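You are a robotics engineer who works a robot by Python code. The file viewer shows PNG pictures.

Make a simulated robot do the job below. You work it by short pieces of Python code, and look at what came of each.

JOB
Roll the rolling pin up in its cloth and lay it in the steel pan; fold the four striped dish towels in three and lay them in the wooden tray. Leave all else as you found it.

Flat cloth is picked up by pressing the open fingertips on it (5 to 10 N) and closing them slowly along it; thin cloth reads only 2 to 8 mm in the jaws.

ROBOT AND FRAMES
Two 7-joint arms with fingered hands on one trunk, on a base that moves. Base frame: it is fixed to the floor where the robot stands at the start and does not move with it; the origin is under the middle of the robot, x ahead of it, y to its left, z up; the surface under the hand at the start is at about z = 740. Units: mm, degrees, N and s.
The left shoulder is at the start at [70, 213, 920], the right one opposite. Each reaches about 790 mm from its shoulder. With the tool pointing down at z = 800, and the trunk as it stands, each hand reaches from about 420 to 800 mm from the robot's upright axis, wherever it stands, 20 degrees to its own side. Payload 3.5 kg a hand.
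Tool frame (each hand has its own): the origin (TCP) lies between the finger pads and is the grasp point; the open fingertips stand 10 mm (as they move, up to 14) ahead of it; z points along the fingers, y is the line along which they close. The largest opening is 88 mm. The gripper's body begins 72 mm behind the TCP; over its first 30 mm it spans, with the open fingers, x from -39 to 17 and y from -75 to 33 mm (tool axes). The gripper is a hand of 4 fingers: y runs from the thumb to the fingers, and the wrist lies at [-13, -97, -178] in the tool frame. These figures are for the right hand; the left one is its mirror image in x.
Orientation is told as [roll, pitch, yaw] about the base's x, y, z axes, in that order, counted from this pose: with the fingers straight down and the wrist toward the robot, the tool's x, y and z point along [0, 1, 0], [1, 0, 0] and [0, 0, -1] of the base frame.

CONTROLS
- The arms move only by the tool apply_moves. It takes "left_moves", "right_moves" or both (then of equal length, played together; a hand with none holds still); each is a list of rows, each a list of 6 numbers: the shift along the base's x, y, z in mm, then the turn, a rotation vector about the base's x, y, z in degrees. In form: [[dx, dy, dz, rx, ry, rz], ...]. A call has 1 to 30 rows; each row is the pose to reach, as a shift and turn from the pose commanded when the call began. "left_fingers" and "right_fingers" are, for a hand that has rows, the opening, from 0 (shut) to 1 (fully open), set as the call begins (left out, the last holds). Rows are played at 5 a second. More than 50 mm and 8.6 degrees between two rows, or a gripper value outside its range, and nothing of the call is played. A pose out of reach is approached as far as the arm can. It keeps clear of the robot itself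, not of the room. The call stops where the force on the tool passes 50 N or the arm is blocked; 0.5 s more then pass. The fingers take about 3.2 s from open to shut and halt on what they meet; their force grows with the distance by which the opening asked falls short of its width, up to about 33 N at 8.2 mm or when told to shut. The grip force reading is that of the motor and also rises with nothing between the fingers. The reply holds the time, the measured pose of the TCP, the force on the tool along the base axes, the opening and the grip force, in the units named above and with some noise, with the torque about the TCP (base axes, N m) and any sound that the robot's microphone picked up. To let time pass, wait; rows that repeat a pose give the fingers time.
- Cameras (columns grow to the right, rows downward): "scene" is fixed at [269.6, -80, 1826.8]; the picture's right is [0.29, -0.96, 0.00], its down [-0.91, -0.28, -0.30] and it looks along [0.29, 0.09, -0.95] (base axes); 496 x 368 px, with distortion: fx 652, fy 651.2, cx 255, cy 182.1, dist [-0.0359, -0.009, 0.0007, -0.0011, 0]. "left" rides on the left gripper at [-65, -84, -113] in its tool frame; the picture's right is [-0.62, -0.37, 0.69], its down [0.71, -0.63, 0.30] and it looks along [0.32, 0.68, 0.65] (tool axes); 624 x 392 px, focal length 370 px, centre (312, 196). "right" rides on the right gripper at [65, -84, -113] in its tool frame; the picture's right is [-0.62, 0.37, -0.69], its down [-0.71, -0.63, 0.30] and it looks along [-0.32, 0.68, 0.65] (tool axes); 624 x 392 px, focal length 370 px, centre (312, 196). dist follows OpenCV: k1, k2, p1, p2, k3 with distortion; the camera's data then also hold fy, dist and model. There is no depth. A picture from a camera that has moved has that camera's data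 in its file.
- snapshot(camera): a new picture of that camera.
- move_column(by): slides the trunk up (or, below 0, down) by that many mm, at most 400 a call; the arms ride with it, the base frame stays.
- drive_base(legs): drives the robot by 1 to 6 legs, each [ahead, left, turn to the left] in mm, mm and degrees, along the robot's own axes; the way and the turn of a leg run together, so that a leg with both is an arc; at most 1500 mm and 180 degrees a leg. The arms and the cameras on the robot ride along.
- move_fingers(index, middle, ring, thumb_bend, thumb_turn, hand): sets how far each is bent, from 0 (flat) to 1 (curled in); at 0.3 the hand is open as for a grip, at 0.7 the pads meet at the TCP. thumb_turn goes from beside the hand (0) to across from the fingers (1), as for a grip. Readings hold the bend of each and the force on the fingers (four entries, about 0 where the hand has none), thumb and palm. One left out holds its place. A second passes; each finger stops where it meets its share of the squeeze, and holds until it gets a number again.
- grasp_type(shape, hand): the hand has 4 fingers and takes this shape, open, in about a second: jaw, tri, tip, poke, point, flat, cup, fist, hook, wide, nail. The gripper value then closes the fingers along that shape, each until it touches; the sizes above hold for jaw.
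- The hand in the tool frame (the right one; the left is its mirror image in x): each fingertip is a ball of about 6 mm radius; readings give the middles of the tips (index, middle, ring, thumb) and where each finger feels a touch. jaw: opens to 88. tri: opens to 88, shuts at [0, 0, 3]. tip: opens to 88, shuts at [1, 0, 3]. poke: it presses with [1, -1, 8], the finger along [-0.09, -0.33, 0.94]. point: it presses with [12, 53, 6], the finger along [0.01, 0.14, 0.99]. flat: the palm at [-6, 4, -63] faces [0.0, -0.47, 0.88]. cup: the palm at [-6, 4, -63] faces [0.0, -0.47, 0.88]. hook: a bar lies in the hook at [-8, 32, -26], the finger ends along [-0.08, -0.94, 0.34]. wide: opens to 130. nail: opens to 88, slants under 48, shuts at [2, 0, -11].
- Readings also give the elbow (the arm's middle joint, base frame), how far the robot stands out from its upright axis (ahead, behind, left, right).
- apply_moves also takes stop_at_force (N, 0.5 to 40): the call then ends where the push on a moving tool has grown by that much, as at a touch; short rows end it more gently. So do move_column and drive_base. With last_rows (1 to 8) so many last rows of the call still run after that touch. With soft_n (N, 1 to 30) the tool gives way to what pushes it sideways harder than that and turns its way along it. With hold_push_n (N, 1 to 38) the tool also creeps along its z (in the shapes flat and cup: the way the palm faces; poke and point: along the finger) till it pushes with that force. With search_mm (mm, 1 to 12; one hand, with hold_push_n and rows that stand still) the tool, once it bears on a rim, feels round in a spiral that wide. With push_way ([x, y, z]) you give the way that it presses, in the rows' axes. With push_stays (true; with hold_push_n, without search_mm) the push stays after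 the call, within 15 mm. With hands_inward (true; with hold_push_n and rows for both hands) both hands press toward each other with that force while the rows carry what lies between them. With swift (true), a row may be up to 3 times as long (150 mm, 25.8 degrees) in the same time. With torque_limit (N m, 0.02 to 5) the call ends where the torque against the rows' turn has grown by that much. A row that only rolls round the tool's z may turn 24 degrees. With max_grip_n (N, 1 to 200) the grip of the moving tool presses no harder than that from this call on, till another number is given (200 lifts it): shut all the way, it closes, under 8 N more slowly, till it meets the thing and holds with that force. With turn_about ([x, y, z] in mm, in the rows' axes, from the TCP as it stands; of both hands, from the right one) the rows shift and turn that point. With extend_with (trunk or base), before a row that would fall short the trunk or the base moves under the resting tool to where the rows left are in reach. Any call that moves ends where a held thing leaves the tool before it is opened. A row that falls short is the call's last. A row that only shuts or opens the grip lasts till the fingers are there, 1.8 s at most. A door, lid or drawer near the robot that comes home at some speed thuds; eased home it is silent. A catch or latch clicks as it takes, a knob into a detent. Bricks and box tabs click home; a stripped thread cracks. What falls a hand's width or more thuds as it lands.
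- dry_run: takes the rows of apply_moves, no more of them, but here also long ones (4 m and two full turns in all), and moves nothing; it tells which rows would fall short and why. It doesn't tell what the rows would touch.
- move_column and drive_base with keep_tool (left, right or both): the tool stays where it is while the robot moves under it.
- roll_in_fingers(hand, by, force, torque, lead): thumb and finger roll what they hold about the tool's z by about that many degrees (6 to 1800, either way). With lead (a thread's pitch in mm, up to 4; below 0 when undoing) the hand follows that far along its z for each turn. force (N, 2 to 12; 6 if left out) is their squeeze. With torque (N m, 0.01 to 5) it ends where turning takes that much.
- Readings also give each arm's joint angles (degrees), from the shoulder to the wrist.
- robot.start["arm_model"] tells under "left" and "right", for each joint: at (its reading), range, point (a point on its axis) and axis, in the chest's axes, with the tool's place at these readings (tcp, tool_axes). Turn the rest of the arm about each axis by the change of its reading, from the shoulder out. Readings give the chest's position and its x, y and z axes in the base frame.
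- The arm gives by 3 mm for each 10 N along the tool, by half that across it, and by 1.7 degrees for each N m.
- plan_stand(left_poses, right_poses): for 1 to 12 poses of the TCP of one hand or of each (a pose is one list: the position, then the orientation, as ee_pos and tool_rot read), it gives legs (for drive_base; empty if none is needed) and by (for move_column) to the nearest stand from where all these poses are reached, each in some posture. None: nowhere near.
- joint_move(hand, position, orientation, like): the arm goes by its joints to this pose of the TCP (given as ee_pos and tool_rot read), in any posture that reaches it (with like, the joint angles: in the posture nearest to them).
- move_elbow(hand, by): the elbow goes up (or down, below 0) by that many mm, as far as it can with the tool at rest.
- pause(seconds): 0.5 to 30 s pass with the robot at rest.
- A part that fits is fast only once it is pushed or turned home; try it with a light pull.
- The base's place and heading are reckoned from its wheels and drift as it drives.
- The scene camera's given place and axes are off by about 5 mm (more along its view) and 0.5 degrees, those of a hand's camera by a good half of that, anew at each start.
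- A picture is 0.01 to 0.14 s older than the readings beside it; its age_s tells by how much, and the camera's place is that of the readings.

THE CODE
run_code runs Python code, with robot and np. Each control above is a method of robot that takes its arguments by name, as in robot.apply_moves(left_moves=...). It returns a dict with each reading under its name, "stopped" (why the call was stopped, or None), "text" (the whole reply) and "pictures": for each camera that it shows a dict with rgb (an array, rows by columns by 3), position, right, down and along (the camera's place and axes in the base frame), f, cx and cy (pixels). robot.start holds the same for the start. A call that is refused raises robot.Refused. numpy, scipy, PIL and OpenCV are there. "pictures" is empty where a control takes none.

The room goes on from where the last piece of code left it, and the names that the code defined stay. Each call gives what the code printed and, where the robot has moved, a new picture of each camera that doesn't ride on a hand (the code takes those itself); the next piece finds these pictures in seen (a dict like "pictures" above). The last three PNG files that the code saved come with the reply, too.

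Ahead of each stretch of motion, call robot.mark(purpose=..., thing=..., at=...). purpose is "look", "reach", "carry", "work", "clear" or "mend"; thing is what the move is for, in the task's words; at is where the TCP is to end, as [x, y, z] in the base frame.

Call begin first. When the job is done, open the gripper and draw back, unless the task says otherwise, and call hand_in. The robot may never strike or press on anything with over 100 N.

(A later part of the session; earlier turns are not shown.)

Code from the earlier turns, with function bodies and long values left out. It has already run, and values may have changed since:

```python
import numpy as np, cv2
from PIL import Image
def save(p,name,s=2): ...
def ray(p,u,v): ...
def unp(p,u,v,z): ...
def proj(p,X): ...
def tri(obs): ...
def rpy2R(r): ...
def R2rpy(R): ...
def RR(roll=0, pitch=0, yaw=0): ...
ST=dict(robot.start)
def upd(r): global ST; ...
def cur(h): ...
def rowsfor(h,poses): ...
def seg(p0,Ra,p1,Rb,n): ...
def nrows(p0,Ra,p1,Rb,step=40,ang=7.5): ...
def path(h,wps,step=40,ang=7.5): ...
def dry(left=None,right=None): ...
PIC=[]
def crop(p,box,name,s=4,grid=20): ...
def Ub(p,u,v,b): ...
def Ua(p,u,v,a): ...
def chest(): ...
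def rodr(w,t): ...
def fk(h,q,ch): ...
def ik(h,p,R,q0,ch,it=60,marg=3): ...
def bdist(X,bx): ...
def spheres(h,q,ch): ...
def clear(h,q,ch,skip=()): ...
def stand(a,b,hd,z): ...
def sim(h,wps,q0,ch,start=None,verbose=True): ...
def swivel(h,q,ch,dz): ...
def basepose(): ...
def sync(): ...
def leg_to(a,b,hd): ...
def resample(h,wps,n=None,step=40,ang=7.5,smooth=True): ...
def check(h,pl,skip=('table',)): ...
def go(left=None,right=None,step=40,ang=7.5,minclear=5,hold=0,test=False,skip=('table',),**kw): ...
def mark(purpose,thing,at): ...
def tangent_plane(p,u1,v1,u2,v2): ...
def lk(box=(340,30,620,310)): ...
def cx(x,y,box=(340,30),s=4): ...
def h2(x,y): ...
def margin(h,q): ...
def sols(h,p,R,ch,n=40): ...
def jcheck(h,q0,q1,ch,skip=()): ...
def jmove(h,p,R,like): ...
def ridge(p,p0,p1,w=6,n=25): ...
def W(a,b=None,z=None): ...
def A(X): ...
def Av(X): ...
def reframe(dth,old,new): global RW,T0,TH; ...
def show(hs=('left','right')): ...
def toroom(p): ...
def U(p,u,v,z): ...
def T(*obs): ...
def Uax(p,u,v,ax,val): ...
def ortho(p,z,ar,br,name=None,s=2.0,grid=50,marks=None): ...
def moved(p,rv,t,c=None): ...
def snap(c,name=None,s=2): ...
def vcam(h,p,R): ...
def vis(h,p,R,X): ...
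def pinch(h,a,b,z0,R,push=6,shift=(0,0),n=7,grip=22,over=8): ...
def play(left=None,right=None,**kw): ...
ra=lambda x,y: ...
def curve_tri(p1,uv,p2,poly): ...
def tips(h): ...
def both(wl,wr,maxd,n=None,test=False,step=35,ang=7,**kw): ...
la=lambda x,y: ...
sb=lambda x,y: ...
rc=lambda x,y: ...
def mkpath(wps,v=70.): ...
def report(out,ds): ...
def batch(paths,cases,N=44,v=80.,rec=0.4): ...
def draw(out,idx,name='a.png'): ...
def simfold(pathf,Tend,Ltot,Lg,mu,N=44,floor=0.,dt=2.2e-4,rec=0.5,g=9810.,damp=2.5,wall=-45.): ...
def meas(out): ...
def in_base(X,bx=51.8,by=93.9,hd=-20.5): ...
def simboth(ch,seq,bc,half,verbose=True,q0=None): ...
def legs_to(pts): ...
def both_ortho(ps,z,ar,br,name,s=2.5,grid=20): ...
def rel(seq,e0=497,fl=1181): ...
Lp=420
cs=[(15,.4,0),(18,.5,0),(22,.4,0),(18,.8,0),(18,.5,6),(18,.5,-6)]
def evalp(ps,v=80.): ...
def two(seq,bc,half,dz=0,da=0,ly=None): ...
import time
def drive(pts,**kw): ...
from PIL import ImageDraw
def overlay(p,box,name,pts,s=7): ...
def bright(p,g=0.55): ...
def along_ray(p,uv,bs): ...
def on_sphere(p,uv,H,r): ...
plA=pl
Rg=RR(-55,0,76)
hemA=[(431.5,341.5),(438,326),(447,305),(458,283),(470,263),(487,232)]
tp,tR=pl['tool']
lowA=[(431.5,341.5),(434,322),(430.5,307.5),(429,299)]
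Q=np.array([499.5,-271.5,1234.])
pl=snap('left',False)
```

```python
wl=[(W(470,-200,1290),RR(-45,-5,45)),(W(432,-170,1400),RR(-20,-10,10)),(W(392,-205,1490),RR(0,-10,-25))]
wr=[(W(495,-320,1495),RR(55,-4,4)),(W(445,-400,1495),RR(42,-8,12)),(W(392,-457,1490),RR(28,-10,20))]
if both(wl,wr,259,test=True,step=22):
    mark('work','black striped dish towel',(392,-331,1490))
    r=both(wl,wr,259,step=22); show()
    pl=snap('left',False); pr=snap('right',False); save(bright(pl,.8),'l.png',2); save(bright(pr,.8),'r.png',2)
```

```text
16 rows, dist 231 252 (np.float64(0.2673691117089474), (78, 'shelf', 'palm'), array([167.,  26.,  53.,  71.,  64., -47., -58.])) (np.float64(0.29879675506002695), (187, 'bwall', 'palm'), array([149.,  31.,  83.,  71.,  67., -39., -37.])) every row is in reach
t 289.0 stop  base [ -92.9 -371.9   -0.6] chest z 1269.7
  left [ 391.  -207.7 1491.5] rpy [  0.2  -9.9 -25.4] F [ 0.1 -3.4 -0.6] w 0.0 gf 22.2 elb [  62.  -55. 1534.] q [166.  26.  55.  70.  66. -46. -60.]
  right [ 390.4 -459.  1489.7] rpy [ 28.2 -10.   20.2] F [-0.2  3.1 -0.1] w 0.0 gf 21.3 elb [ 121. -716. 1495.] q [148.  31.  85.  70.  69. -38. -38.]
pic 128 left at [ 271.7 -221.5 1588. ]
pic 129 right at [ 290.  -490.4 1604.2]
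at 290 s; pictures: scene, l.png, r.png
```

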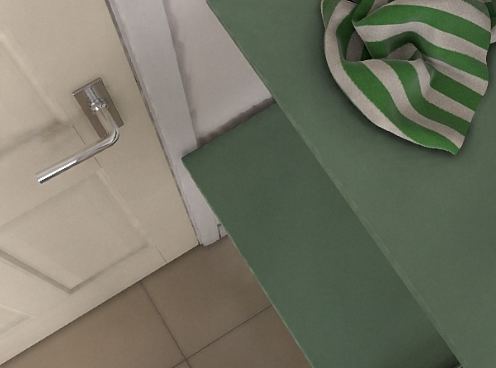

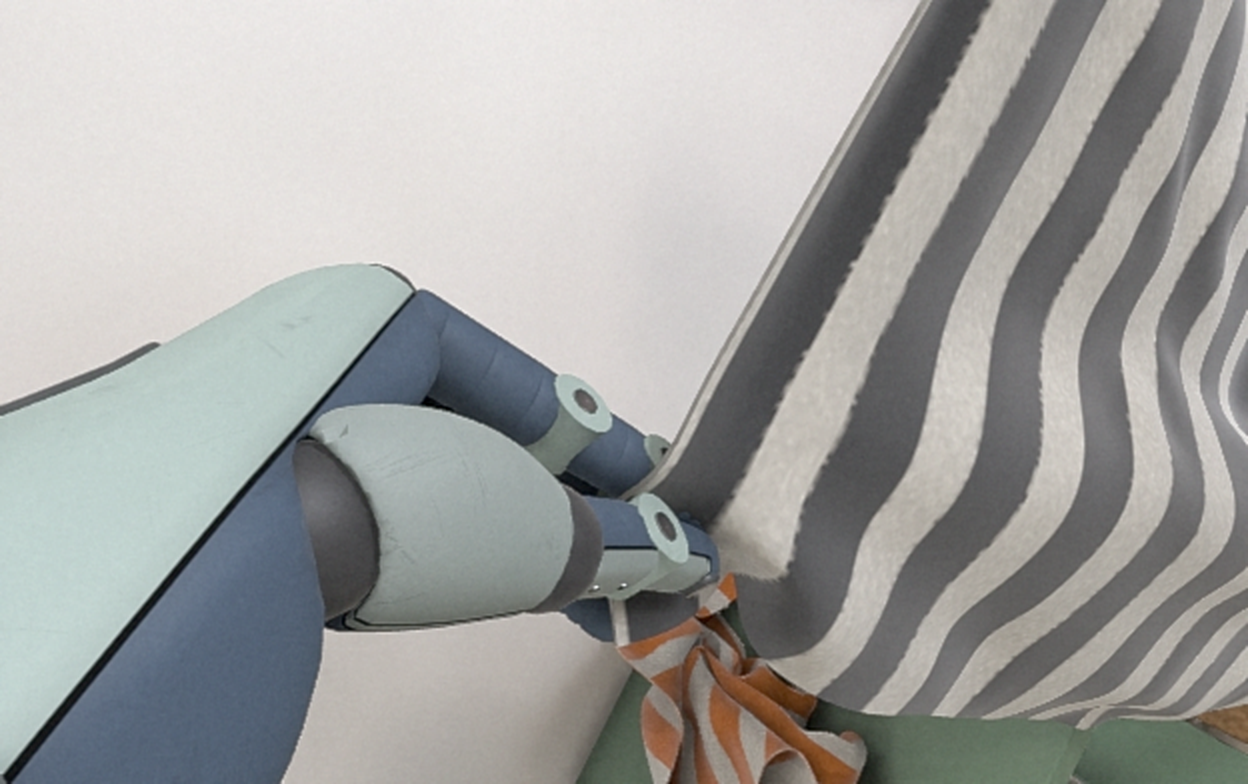

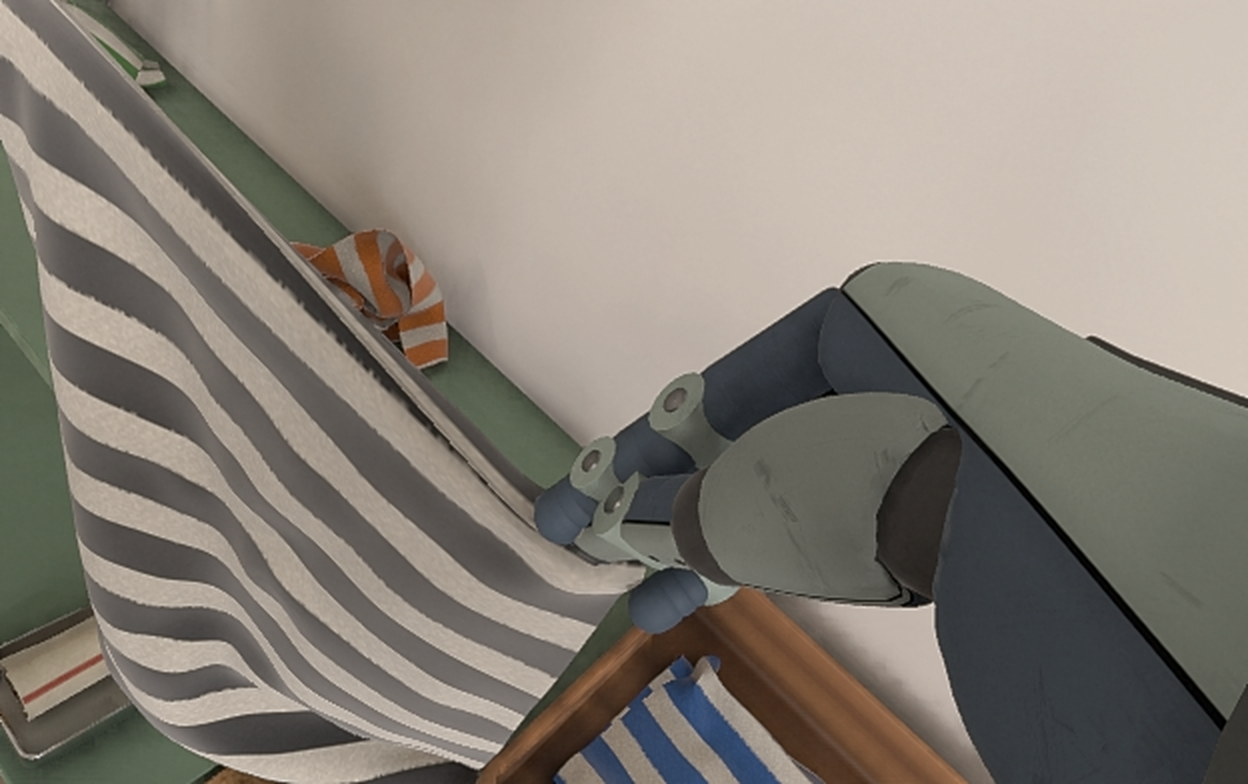

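```python
print(ST['right_fingertips'],ST['left_fingertips'],ST['right_bend'])
wl=[(W(385,-209,1520),RR(0,-12,-28))]
wr=[(W(385,-456,1520),RR(24,-12,26))]
if both(wl,wr,253,test=True,step=10):
    r=both(wl,wr,253,step=10); upd(robot.pause(seconds=1.5)); show()
    pl=snap('left',False); pr=snap('right',False); save(bright(pl,.8),'l.png',2); save(bright(pr,.8),'r.png',2)
print(ST['right_fingertips'],ST['left_fingertips'])
```

```text
[[6.1, -0.7, 1.8], [-10.0, 4.7, 6.2], [-22.6, -2.6, -0.2], [-3.5, 3.3, 1.5]] [[-6.0, 3.5, 4.4], [8.5, 4.3, 3.7], [23.0, -1.5, 0.7], [1.8, -2.0, 2.4]] [0.71, 0.67, 0.72, 0.32, 1.0]
4 rows, dist 247 251 (np.float64(0.19551389136386096), (319, 'bwall', 'palm'), array([167.,  23.,  53.,  63.,  66., -52., -64.])) (np.float64(0.02100954852252391), (300, 'tray', 'palm'), array([152.,  24.,  79.,  58.,  69., -48., -49.])) every row is in reach
t 292.9 stop  base [ -92.9 -371.9   -0.6] chest z 1269.7
  left [ 385.2 -209.1 1520.4] rpy [  0.2 -11.8 -28.2] F [-0.1 -2.3 -0.6] w 0.0 gf 22.2 elb [  58.  -69. 1541.] q [168.  23.  53.  63.  65. -52. -64.]
  right [ 384.4 -457.9 1520.2] rpy [ 24.  -12.1  26.2] F [-0.2  2.3  0.1] w 0.0 gf 21.5 elb [ 110. -689. 1515.] q [152.  25.  79.  60.  69. -48. -48.]
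pic 130 left at [ 262.  -217.  1614.2]
pic 131 right at [ 279.4 -494.1 1629.8]
[[6.5, 0.5, 3.3], [-10.0, 4.7, 6.2], [-22.6, -2.6, -0.2], [-2.4, 3.2, 0.6]] [[-6.0, 3.5, 4.4], [8.5, 4.3, 3.7], [23.0, -1.5, 0.7], [1.8, -2.0, 2.4]]
at 293 s; pictures: scene, l.png, r.png
```

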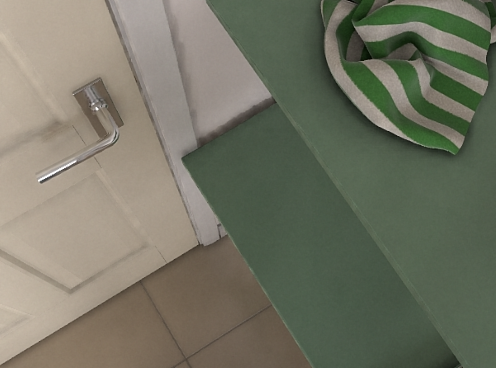

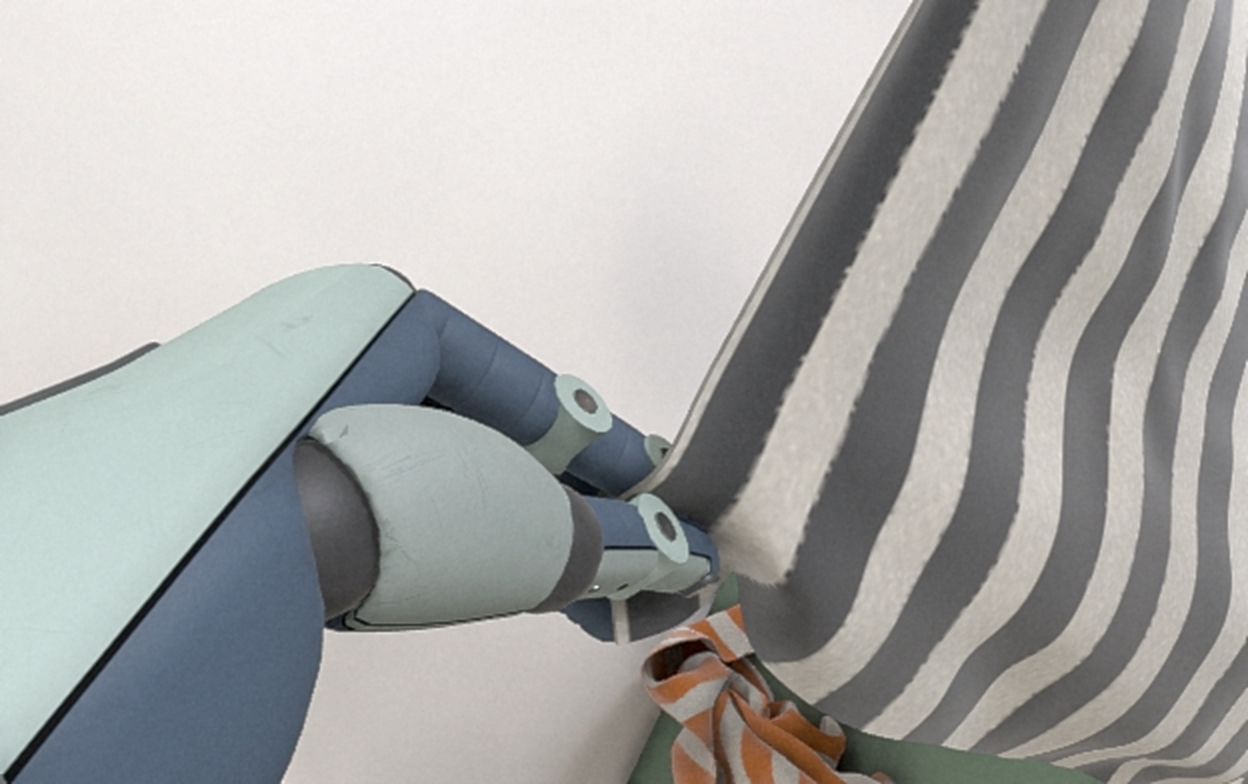

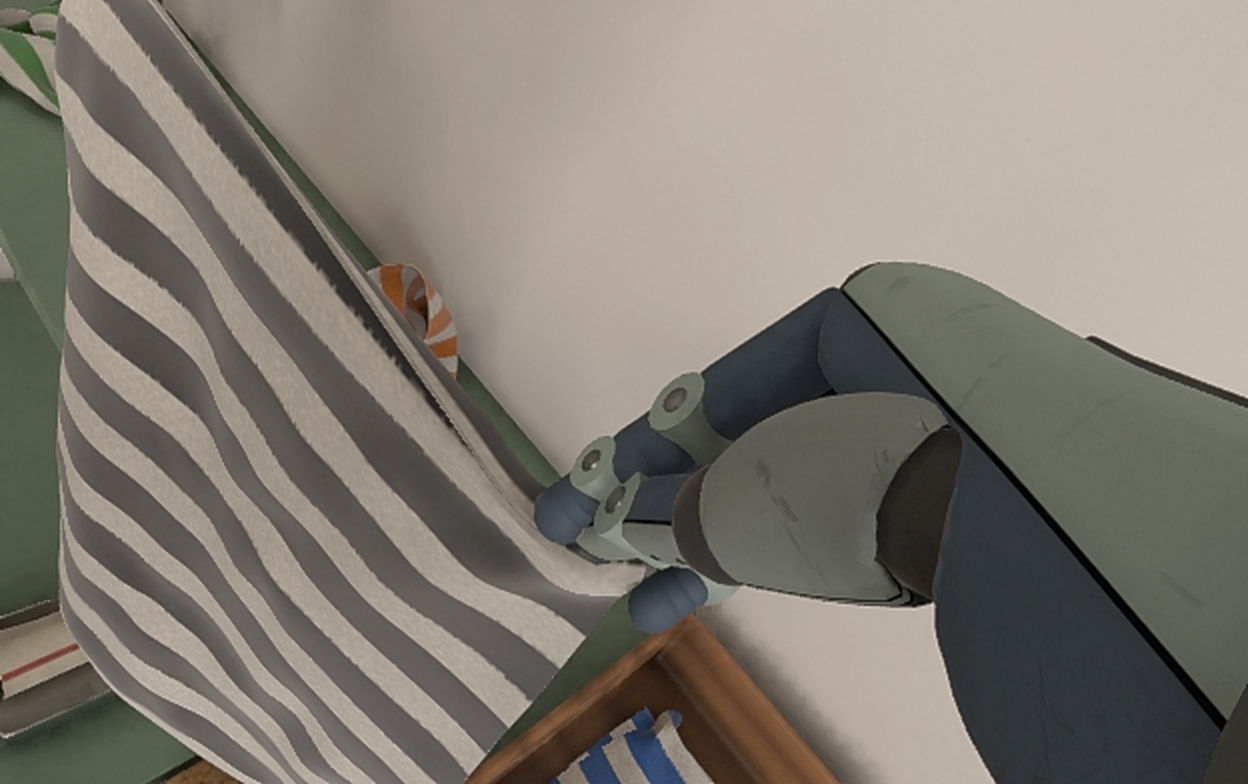

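```python
print('tray BL outer now',U(pr,346,308.5,1234),' earlier',U(PIC[91],255,165,1234))
mark('carry','black striped dish towel',(389,-620,1520))
r=drive([(-88,-650,0)])
pl=snap('left',False); pr=snap('right',False); save(bright(pl,.8),'l.png',2); save(bright(pr,.8),'r.png',2)
```

```text
tray BL outer now [ 679.5 -458.7 1234. ]  earlier [ 669.4 -458.7 1234. ]
t 295.6 stop  base [ -86.9 -650.2   -0.2] chest z 1270.1
  left [ 389.  -484.8 1519.4] rpy [  0.1 -11.8 -27.8] F [ 0.1 -2.  -0.3] w 0.0 gf 22.4 elb [  60. -344. 1540.] q [168.  23.  53.  64.  65. -52. -63.]
  right [ 389.4 -733.  1519.7] rpy [ 24.2 -12.1  26.3] F [-0.3  1.7  0.1] w 0.0 gf 22.2 elb [ 115. -964. 1515.] q [152.  25.  79.  60.  69. -48. -48.]
pic 132 left at [ 265.8 -491.9 1613.1]
pic 133 right at [ 284.6 -767.5 1629.6]
at 296 s; pictures: scene, l.png, r.png
```

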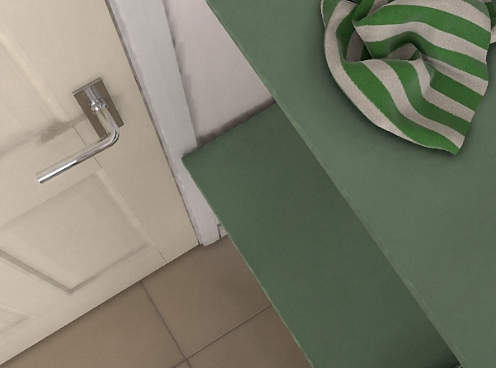

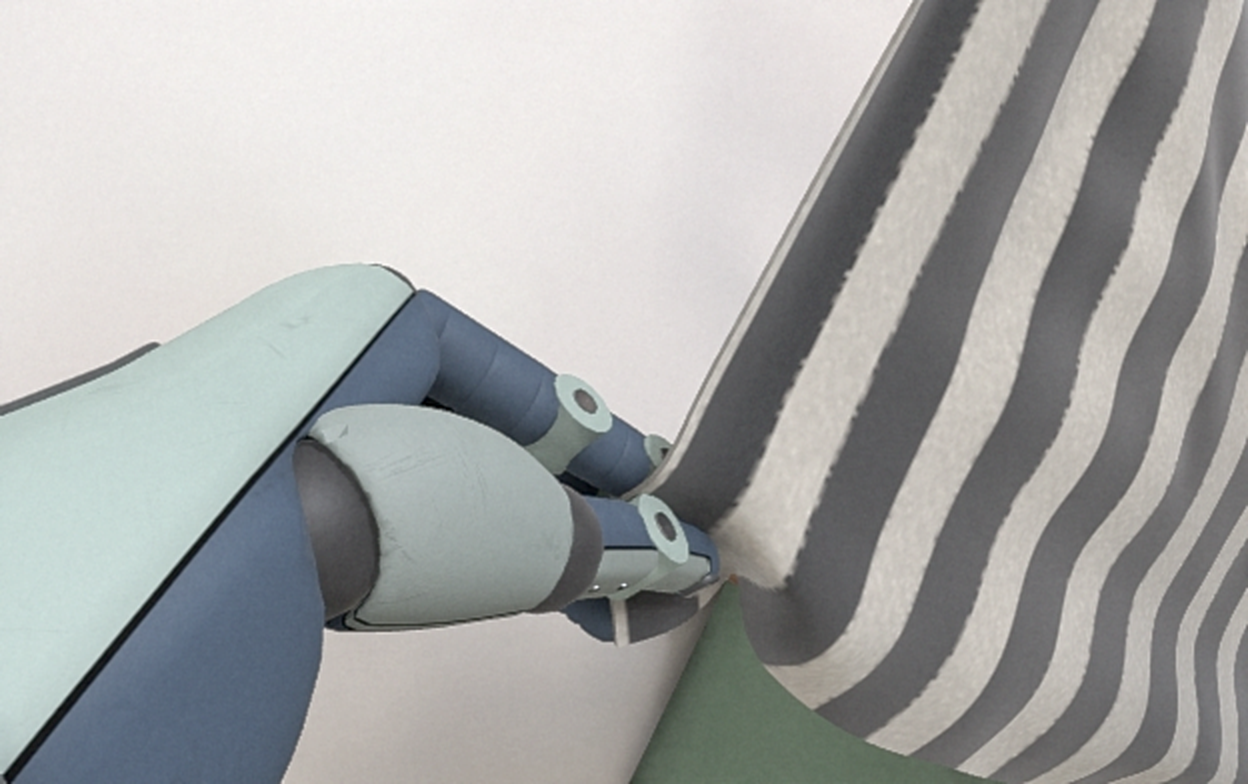

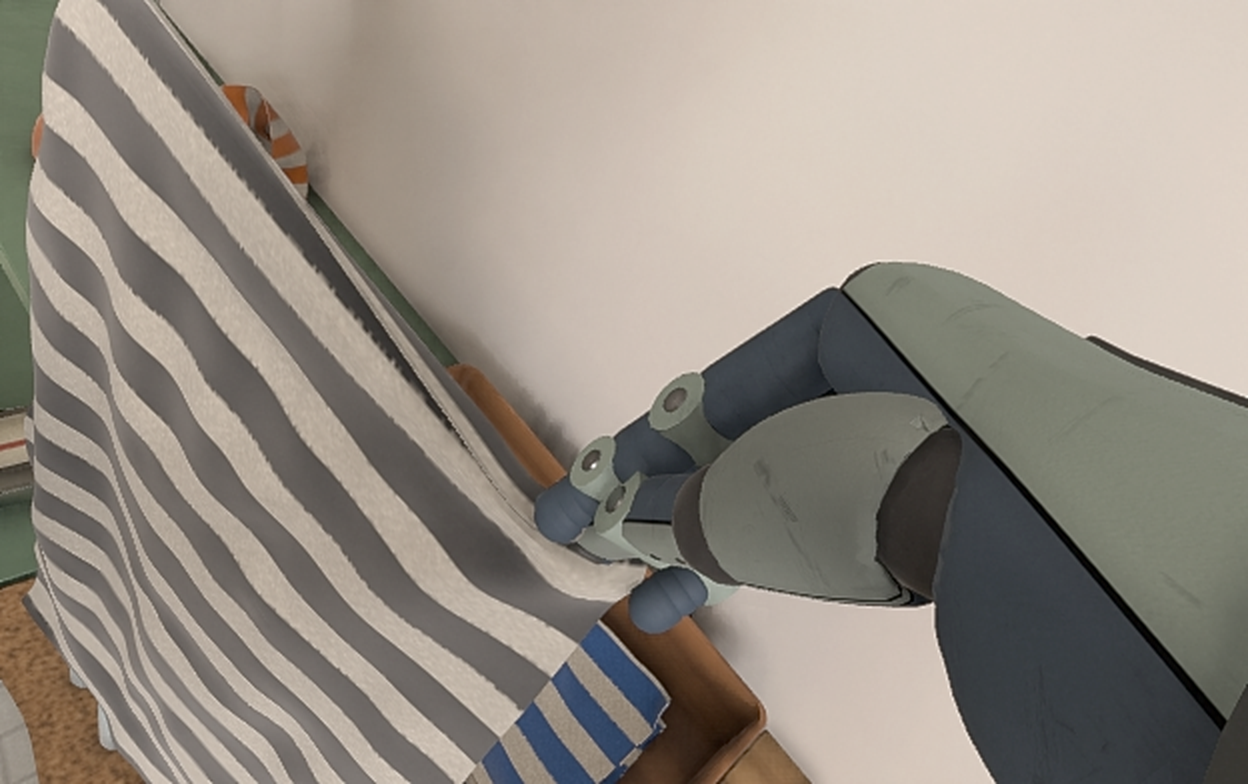

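```python
pr=snap('right',False)
print('BL',U(pr,233,182.5,1234),'BR',U(pr,383,356,1234),'blue',U(pr,335,350,1192))
print('earlier BR',U(PIC[81],328,318.5,1234),'blue',U(PIC[89],224,281,1192), 'BL',U(PIC[91],255,165,1234),U(PIC[94],287,275,1234))
# towel face on the plane a=392
def face(p,a0,br,zr,name,s=2):
    b=np.arange(br[1],br[0],-1/s); z=np.arange(zr[1],zr[0],-1/s); B,Z=np.meshgrid(b,z)
    X=np.stack([np.full_like(B,a0),B,Z],-1).reshape(-1,3); uv=np.nan_to_num(proj(p,X),nan=-99).reshape(len(z),len(b),2).astype(np.float32)
    I=Image.fromarray(cv2.remap(p['rgb'],uv[...,0],uv[...,1],cv2.INTER_CUBIC)); d=ImageDraw.Draw(I,'RGBA')
    for zz in range(int(np.ceil(zr[0]/40))*40,int(zr[1]),40):
        y=(zr[1]-zz)*s; d.line([(0,y),(I.width,y)],fill=(255,0,0,70)); d.text((2,y-10),str(zz),fill=(255,0,0,255))
    for bb in range(int(np.ceil(br[0]/40))*40,int(br[1]),40):
        x=(br[1]-bb)*s; d.line([(x,0),(x,I.height)],fill=(255,0,0,70)); d.text((x+2,2),str(bb),fill=(255,0,0,255))
    I.save(name)
face(bright(pr,.8),392,(-780,-420),(1030,1550),'f.png')
```

```text
pic 134 right at [ 284.6 -767.8 1629.5]
BL [ 670.5 -458.5 1234. ] BR [ 679.8 -810.2 1234. ] blue [ 655.6 -762.4 1192. ]
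earlier BR [ 677.3 -812.3 1234. ] blue [ 654.7 -763.7 1192. ] BL [ 669.4 -458.7 1234. ] [ 669.8 -454.4 1234. ]
at 298 s; pictures: f.png
```

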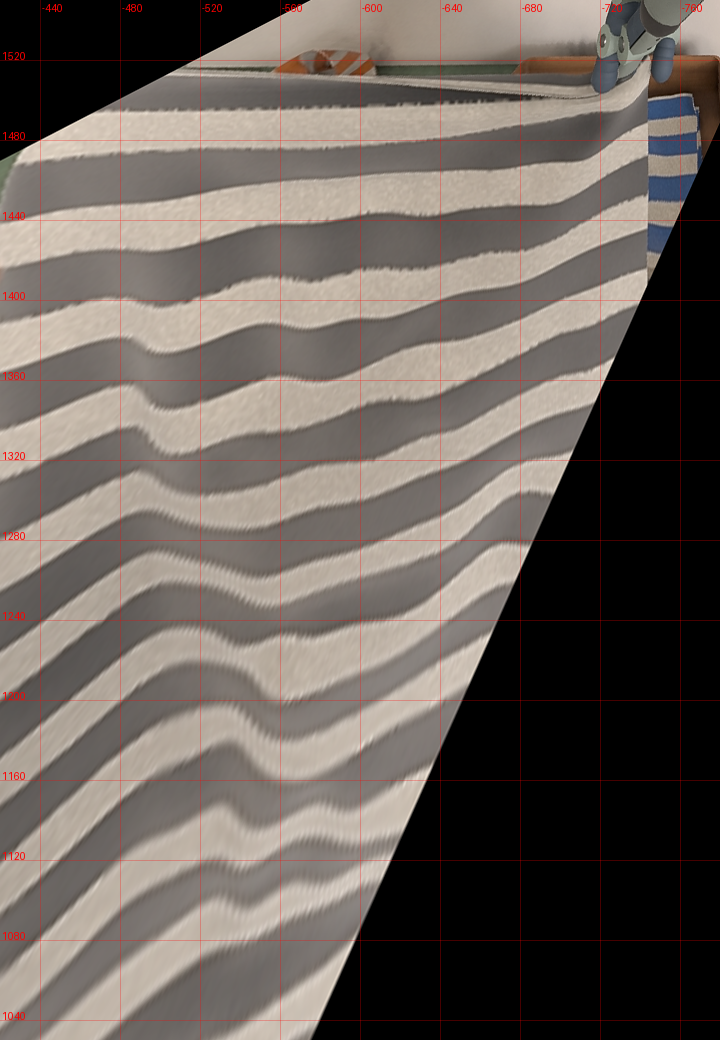

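```python
pr=snap('right',False); pl=snap('left',False)
crop(bright(pr,.8),(0,0,240,392),'c1.png',3); save(bright(pl,.8),'l.png',2); save(bright(PIC[70],.8),'b.png',2)
```

```text
pic 135 right at [ 284.6 -767.8 1629.5]
pic 136 left at [ 265.7 -491.7 1613.2]
at 298 s; pictures: c1.png, l.png, b.png
```

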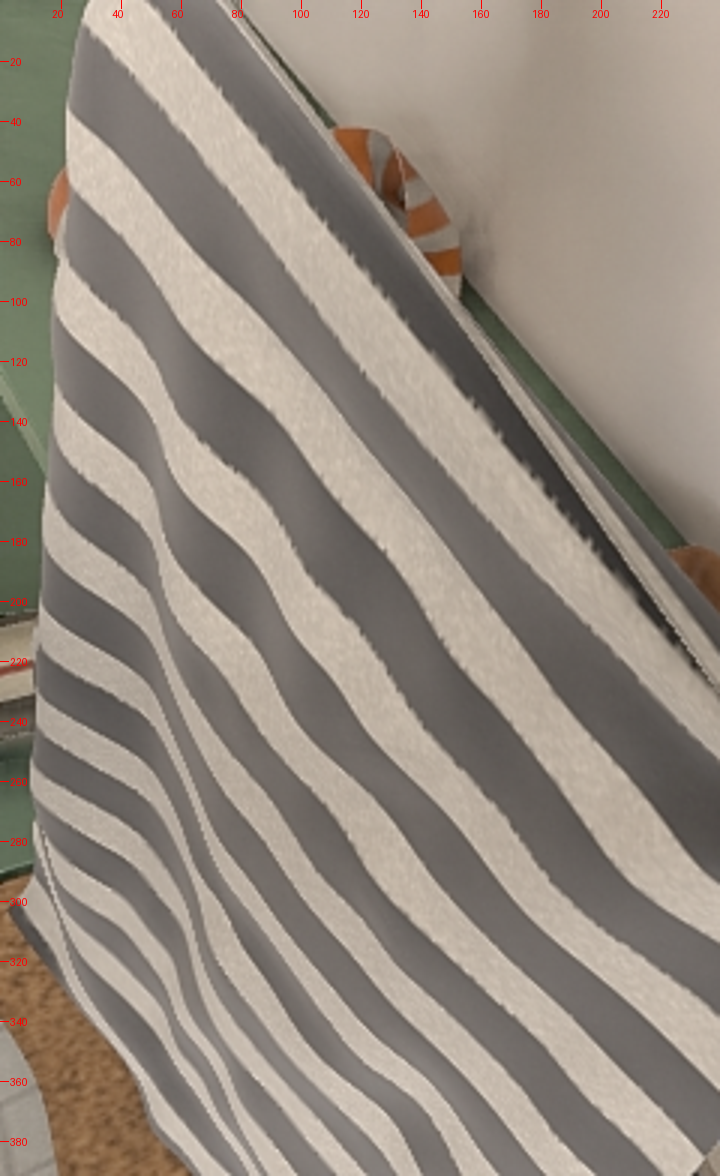

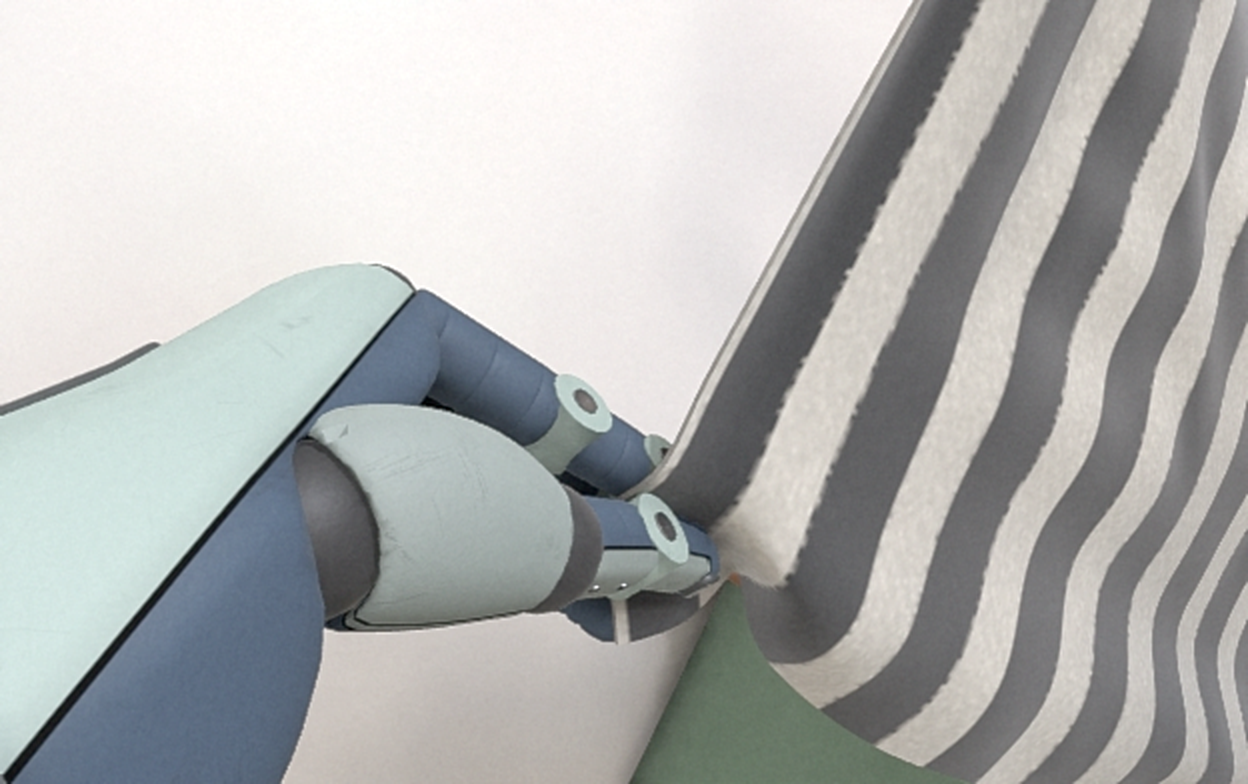

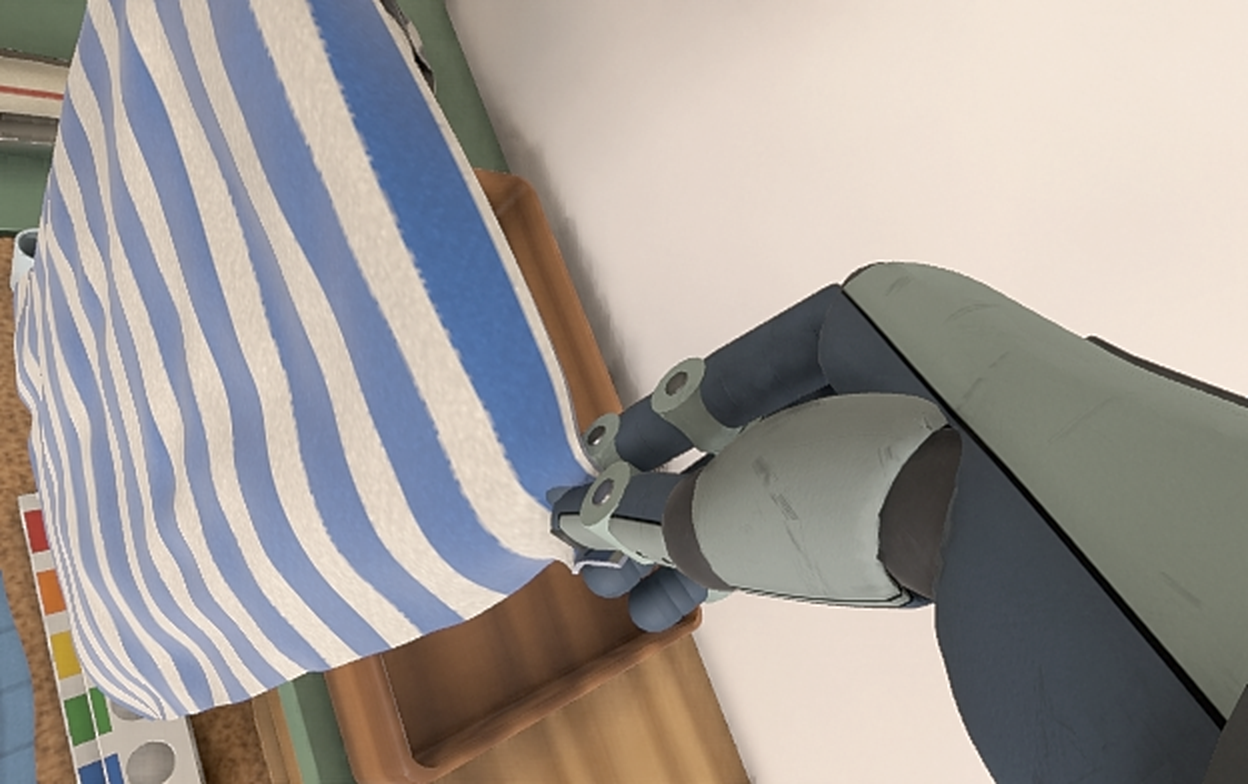

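```python
E=[T((pl,*a_),(pr,*b_)) for a_,b_ in (((382.5,331),(22,36)),((410,354),(22.5,59)),((437.5,372.5),(19,84)),((467,385),(17,106)))]
for e in E: print(np.round(e[0]),np.round(e[1],1).tolist())
print(np.round([np.linalg.norm(E[i+1][0]-E[i][0]) for i in range(3)],1))
```

```text
[ 382. -466. 1471.] [[17.2, 6.5], [9.4, -7.0]]
[ 384. -460. 1447.] [[12.9, 5.3], [7.6, -4.8]]
[ 383. -456. 1422.] [[12.2, 5.3], [7.5, -4.2]]
[ 381. -455. 1398.] [[9.1, 4.2], [5.8, -2.9]]
[24.7 25.8 23.3]
at 298 s; pictures: none, as the robot has not moved
```

```python
def evalq(ps,fl,Lp_,v=75.,Ltot=446):
    global Lp
    Lp=Lp_
    out=batch([rel(p,497,fl) for p in ps],cs,v=v); t,x,z=out[-1]; ds=Lp/44
    for k,p in enumerate(ps):
        o=[]
        for j in range(len(cs)):
            b=k*len(cs)+j; i1=x[b,:24].argmax(); i2=i1+x[b,i1:].argmin(); o.append((497+x[b,0],497+x[b,i1],497+x[b,i2],i1*ds,i2*ds,z[b,:40].max()))
        o=np.round(np.array(o)); print(k,'E',o[:,0],'F1',o[:,1],'F2',o[:,2],'s1',o[:,3],'s2',o[:,4],'h',o[:,5])
    return out
t0=time.time()
blue=[(492,1640),(494,1604),(568,1559),(633,1500),(637,1462),(580,1408),(533,1366),(520,1318),(545,1290),(580,1255),(607,1224),(621,1204),(630,1203)]
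o=evalq([blue],1181,420); print(time.time()-t0)
```

```text
0 E [494. 494. 495. 494. 496. 493.] F1 [640. 640. 638. 642. 637. 643.] F2 [509. 511. 511. 513. 509. 512.] s1 [153. 153. 153. 153. 143. 153.] s2 [286. 286. 286. 286. 286. 296.] h [15. 18. 22. 19. 18. 18.]
5.353729248046875
at 298 s; pictures: none, as the robot has not moved
```

```python
def variant(e=496,f=636,b=517,zb=1340,end=630,fl=1191,Lq=436):
    s=fl-1181+Lq-420; u=fl-1181
    return [(e-2,1640+s),(e,1604+s),(e+74,1559+s),(f-2,1500+s),(f+2,1462+s),(580,1408+s),(b+15,1364+s),(b,zb+u-10),(b+22,zb+u-42),(578,1260+u),(end-22,1227+u),(end-8,1206+u),(end,1203+u)]
V=[variant(),variant(b=507,zb=1338),variant(b=510,zb=1328),variant(b=500,zb=1345)]
o=evalq(V,1191,436)
import matplotlib; matplotlib.use('Agg'); import matplotlib.pyplot as plt
def plotfold(o,k,name='m.png',j=1):
    fig,ax=plt.subplots(figsize=(8,6))
    for t,x,z in o: ax.plot(497+x[k*len(cs)+j],z[k*len(cs)+j],lw=.8)
    ax.plot(497+o[-1][1][k*len(cs)+j],o[-1][2][k*len(cs)+j],'k',lw=2); ax.set_aspect('equal'); ax.set_ylim(-5,220); ax.grid(); fig.savefig(name); plt.close(fig)
plotfold(o,1)
```

```text
0 E [496. 496. 496. 495. 498. 495.] F1 [642. 642. 641. 642. 640. 643.] F2 [502. 502. 503. 504. 505. 506.] s1 [149. 149. 149. 149. 149. 149.] s2 [297. 297. 297. 297. 287. 297.] h [15. 18. 22. 18. 19. 19.]
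1 E [496. 496. 496. 496. 497. 495.] F1 [640. 640. 634. 640. 636. 642.] F2 [500. 500. 499. 501. 498. 502.] s1 [149. 149. 139. 149. 139. 149.] s2 [297. 297. 297. 297. 287. 297.] h [15. 18. 22. 17. 18. 18.]
2 E [496. 496. 496. 496. 498. 495.] F1 [641. 640. 636. 641. 636. 642.] F2 [501. 501. 500. 502. 500. 503.] s1 [149. 149. 149. 149. 139. 149.] s2 [297. 297. 297. 297. 287. 297.] h [15. 17. 22. 17. 18. 18.]
3 E [496. 496. 496. 496. 497. 495.] F1 [638. 636. 633. 639. 635. 641.] F2 [500. 499. 496. 500. 496. 500.] s1 [149. 149. 139. 149. 139. 149.] s2 [297. 297. 287. 297. 287. 297.] h [15. 19. 22. 18. 17. 18.]
Traceback (most recent call last):
  File "code152", line 6, in <module>
    import matplotlib; matplotlib.use('Agg'); import matplotlib.pyplot as plt
    ^^^^^^^^^^^^^^^^^
ModuleNotFoundError: No module named 'matplotlib'
at 298 s; pictures: none, as the robot has not moved
```

```python
BC=-637; HALF=122
def two2(seq,rl,rr,yl=0,yr=0,dz=0,da=0,bc=None,half=None):
    bc=bc or BC; half=half or HALF
    wl=[(W(s[0]+da,bc+half,s[1]+dz),RR(rl if len(s)<4 else s[3],s[2],yl if len(s)<6 else s[5])) for s in seq]
    wr=[(W(s[0]-da,bc-half,s[1]-dz),RR(rr if len(s)<4 else s[4],s[2],yr if len(s)<6 else s[6])) for s in seq]
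    return wl,wr
for rl in (20,10):
    wl,wr=two2([(400,1545,-16),(400,1672,-48),(432,1700,-53),(492,1698,-56),(496,1630,-52),(570,1585,-49),(634,1526,-49),(638,1488,-42)],rl,20)
    print(both(wl,wr,249,test=True,step=30))
```

```text
23 rows, dist 244 248 (np.float64(11.961738873776829), (113, 'bwall', 'palm'), array([132.,  -6.,  61.,  26.,  56.,  10., -60.])) (np.float64(0.03611227155234045), (109, 'bwall', 'palm'), array([132.,  18.,  70.,  50.,  34.,  -4., -44.])) every row is in reach
True
22 rows, dist 244 248 (np.float64(9.487325291539285), (115, 'bwall', 'palm'), array([134.,   4.,  67.,  38.,  53.,  10., -56.])) (np.float64(0.03574673213972307), (109, 'bwall', 'palm'), array([132.,  18.,  70.,  50.,  34.,  -4., -44.])) every row is in reach
True
at 298 s; pictures: scene
```

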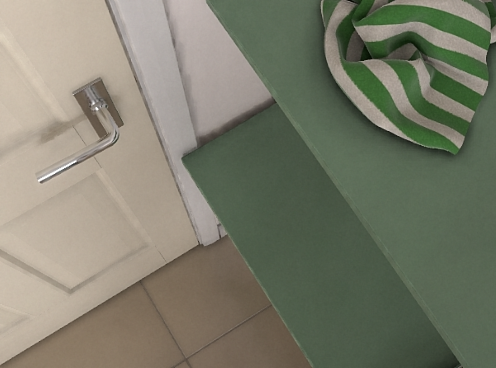

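```python
mark('carry','black striped dish towel',(492,BC,1698))
wl,wr=two2([(405,1545,-18)],18,20)
r=both(wl,wr,250,step=15,ang=5); show()
pl=snap('left',False); pr=snap('right',False); save(bright(pl,.8),'l.png',2); save(bright(pr,.8),'r.png',2)
```

```text
t 300.8 stop  base [ -86.9 -650.2   -0.2] chest z 1269.8
  left [ 404.7 -514.9 1545.5] rpy [ 18.2 -18.   -0.2] F [-0.2  0.4 -0.3] w 0.0 gf 21.9 elb [  57. -479. 1554.] q [169.  -4.  44.  52.  79. -38. -53.]
  right [ 405.7 -755.9 1545. ] rpy [ 19.7 -17.8   0.2] F [ 0.2  0.5 -0.2] w 0.0 gf 21.6 elb [  84. -945. 1536.] q [160.  21.  75.  64.  75. -27. -32.]
pic 137 left at [ 298.2 -611.9 1602.7]
pic 138 right at [ 285.5 -733.4 1642.1]
at 302 s; pictures: scene, l.png, r.png
```

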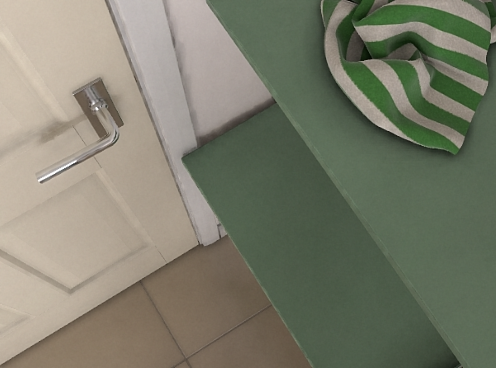

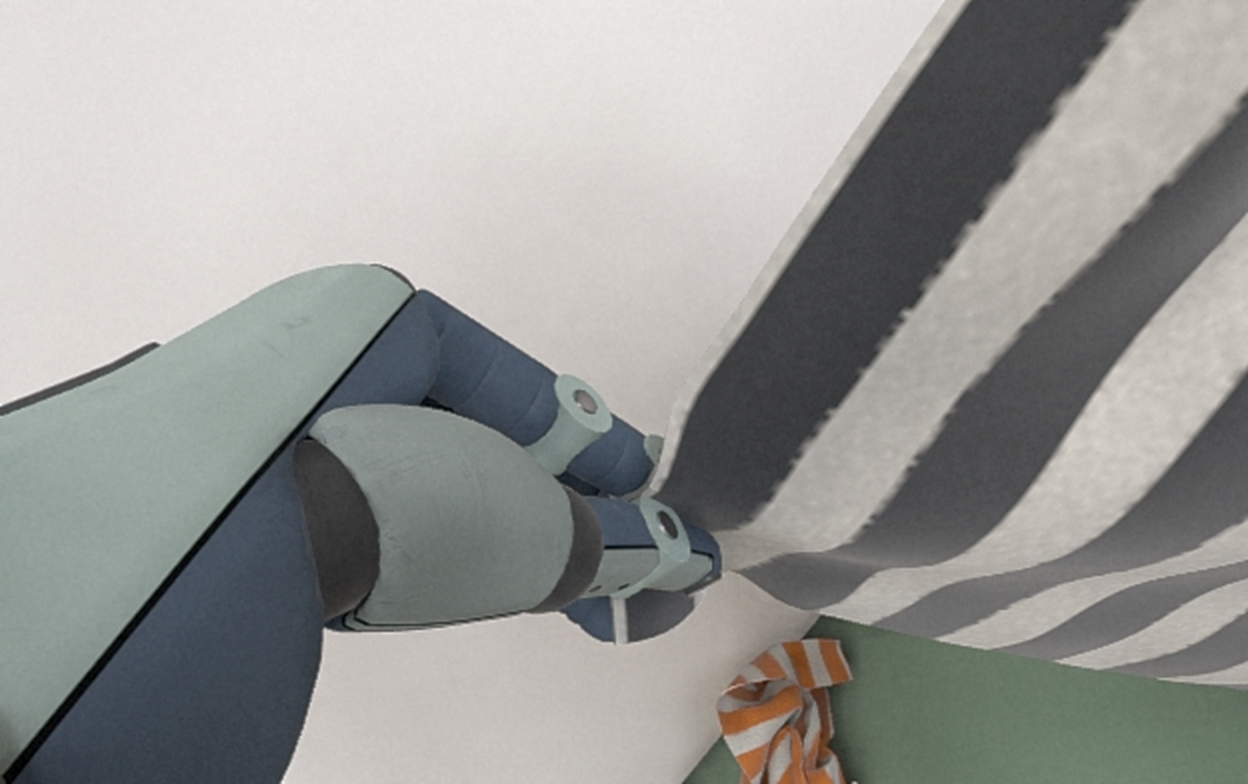

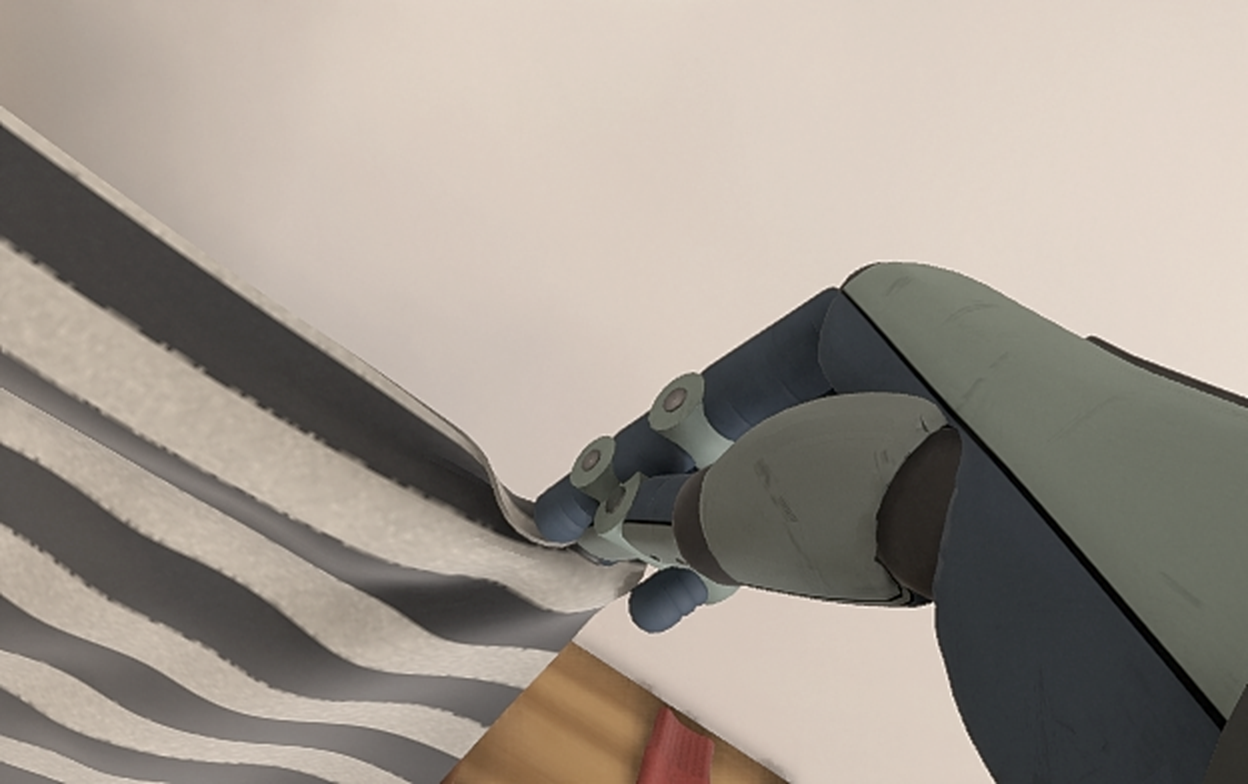

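```python
pl=snap('left',False); pr=snap('right',False)
Hl=A(cur('left')[0]); Hr=A(cur('right')[0])
crop(bright(pl),(340,250,624,392),'c1.png',4); crop(bright(pr),(150,250,350,392),'c2.png',4)
for uv,m in (((410,307),68),((441,315),86),((470,321),108),((497,326),127),((535,333),149),((558,336),167)):
    print('L',uv,m,np.round(on_sphere(pl,uv,Hl,np.hypot(m-14,16)*0.97)-Hl))
for uv,m in (((299,305),46),((281,326),68),((263,345),86),((246,362),108),((229,381),127)):
    print('R',uv,m,np.round(on_sphere(pr,uv,Hr,np.hypot(m-10,14)*0.97)-Hr))
```

```text
pic 139 left at [ 298.2 -612.  1602.7]
pic 140 right at [ 285.6 -733.3 1642.1]
L (410, 307) 68 [  4.  19. -51.]
L (441, 315) 86 [  3.  19. -69.]
L (470, 321) 108 [  5.  21. -90.]
L (497, 326) 127 [   6.   21. -108.]
L (535, 333) 149 [   3.   18. -131.]
L (558, 336) 167 [   4.   18. -148.]
R (299, 305) 46 [ 13. -17. -30.]
R (281, 326) 68 [ 16. -19. -52.]
R (263, 345) 86 [ 15. -18. -71.]
R (246, 362) 108 [ 17. -18. -93.]
R (229, 381) 127 [  14.  -18. -112.]
at 302 s; pictures: c1.png, c2.png
```

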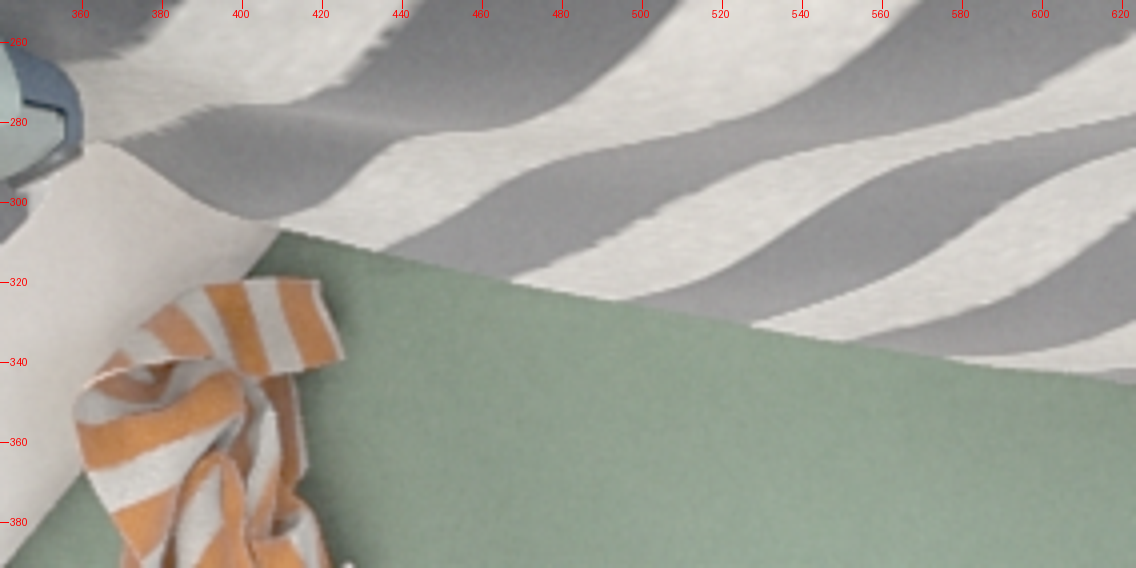

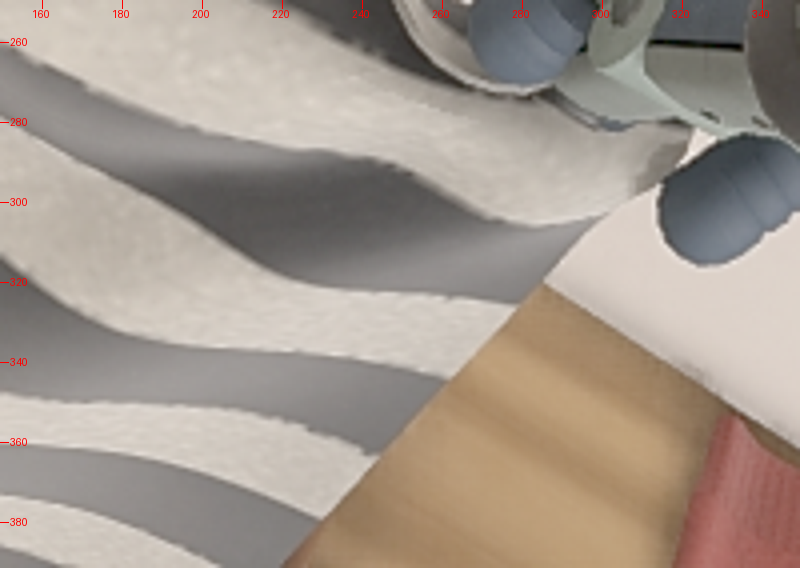

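```python
HALF=123
wl,wr=two2([(403,1600,-33),(405,1675,-49),(435,1697,-53),(470,1697,-55),(492,1685,-55),(495,1655,-53)],18,20,0,-5)
r=both(wl,wr,249,step=16,ang=5); upd(robot.pause(seconds=1.5)); show()
pl=snap('left',False); pr=snap('right',False); save(bright(pl,.8),'l.png',1); save(bright(pr,.8),'r.png',1)
```

```text
t 307.3 stop  base [ -86.9 -650.2   -0.2] chest z 1269.7
  left [ 495.1 -513.4 1654.9] rpy [ 18.2 -53.1  -0.1] F [-0.2 -0.2 -0.4] w 0.0 gf 21.6 elb [  97. -453. 1543.] q [160.   2.  60.  46.  65.   6. -49.]
  right [ 495.5 -759.2 1655.4] rpy [ 19.9 -53.2  -4.9] F [ 0.5  2.4 -0.4] w 0.0 gf 22.2 elb [ 101. -943. 1529.] q [157.  21.  72.  62.  48.   0. -36.]
pic 141 left at [ 374.8 -610.8 1640.3]
pic 142 right at [ 343.7 -723.9 1665.4]
at 308 s; pictures: scene, l.png, r.png
```

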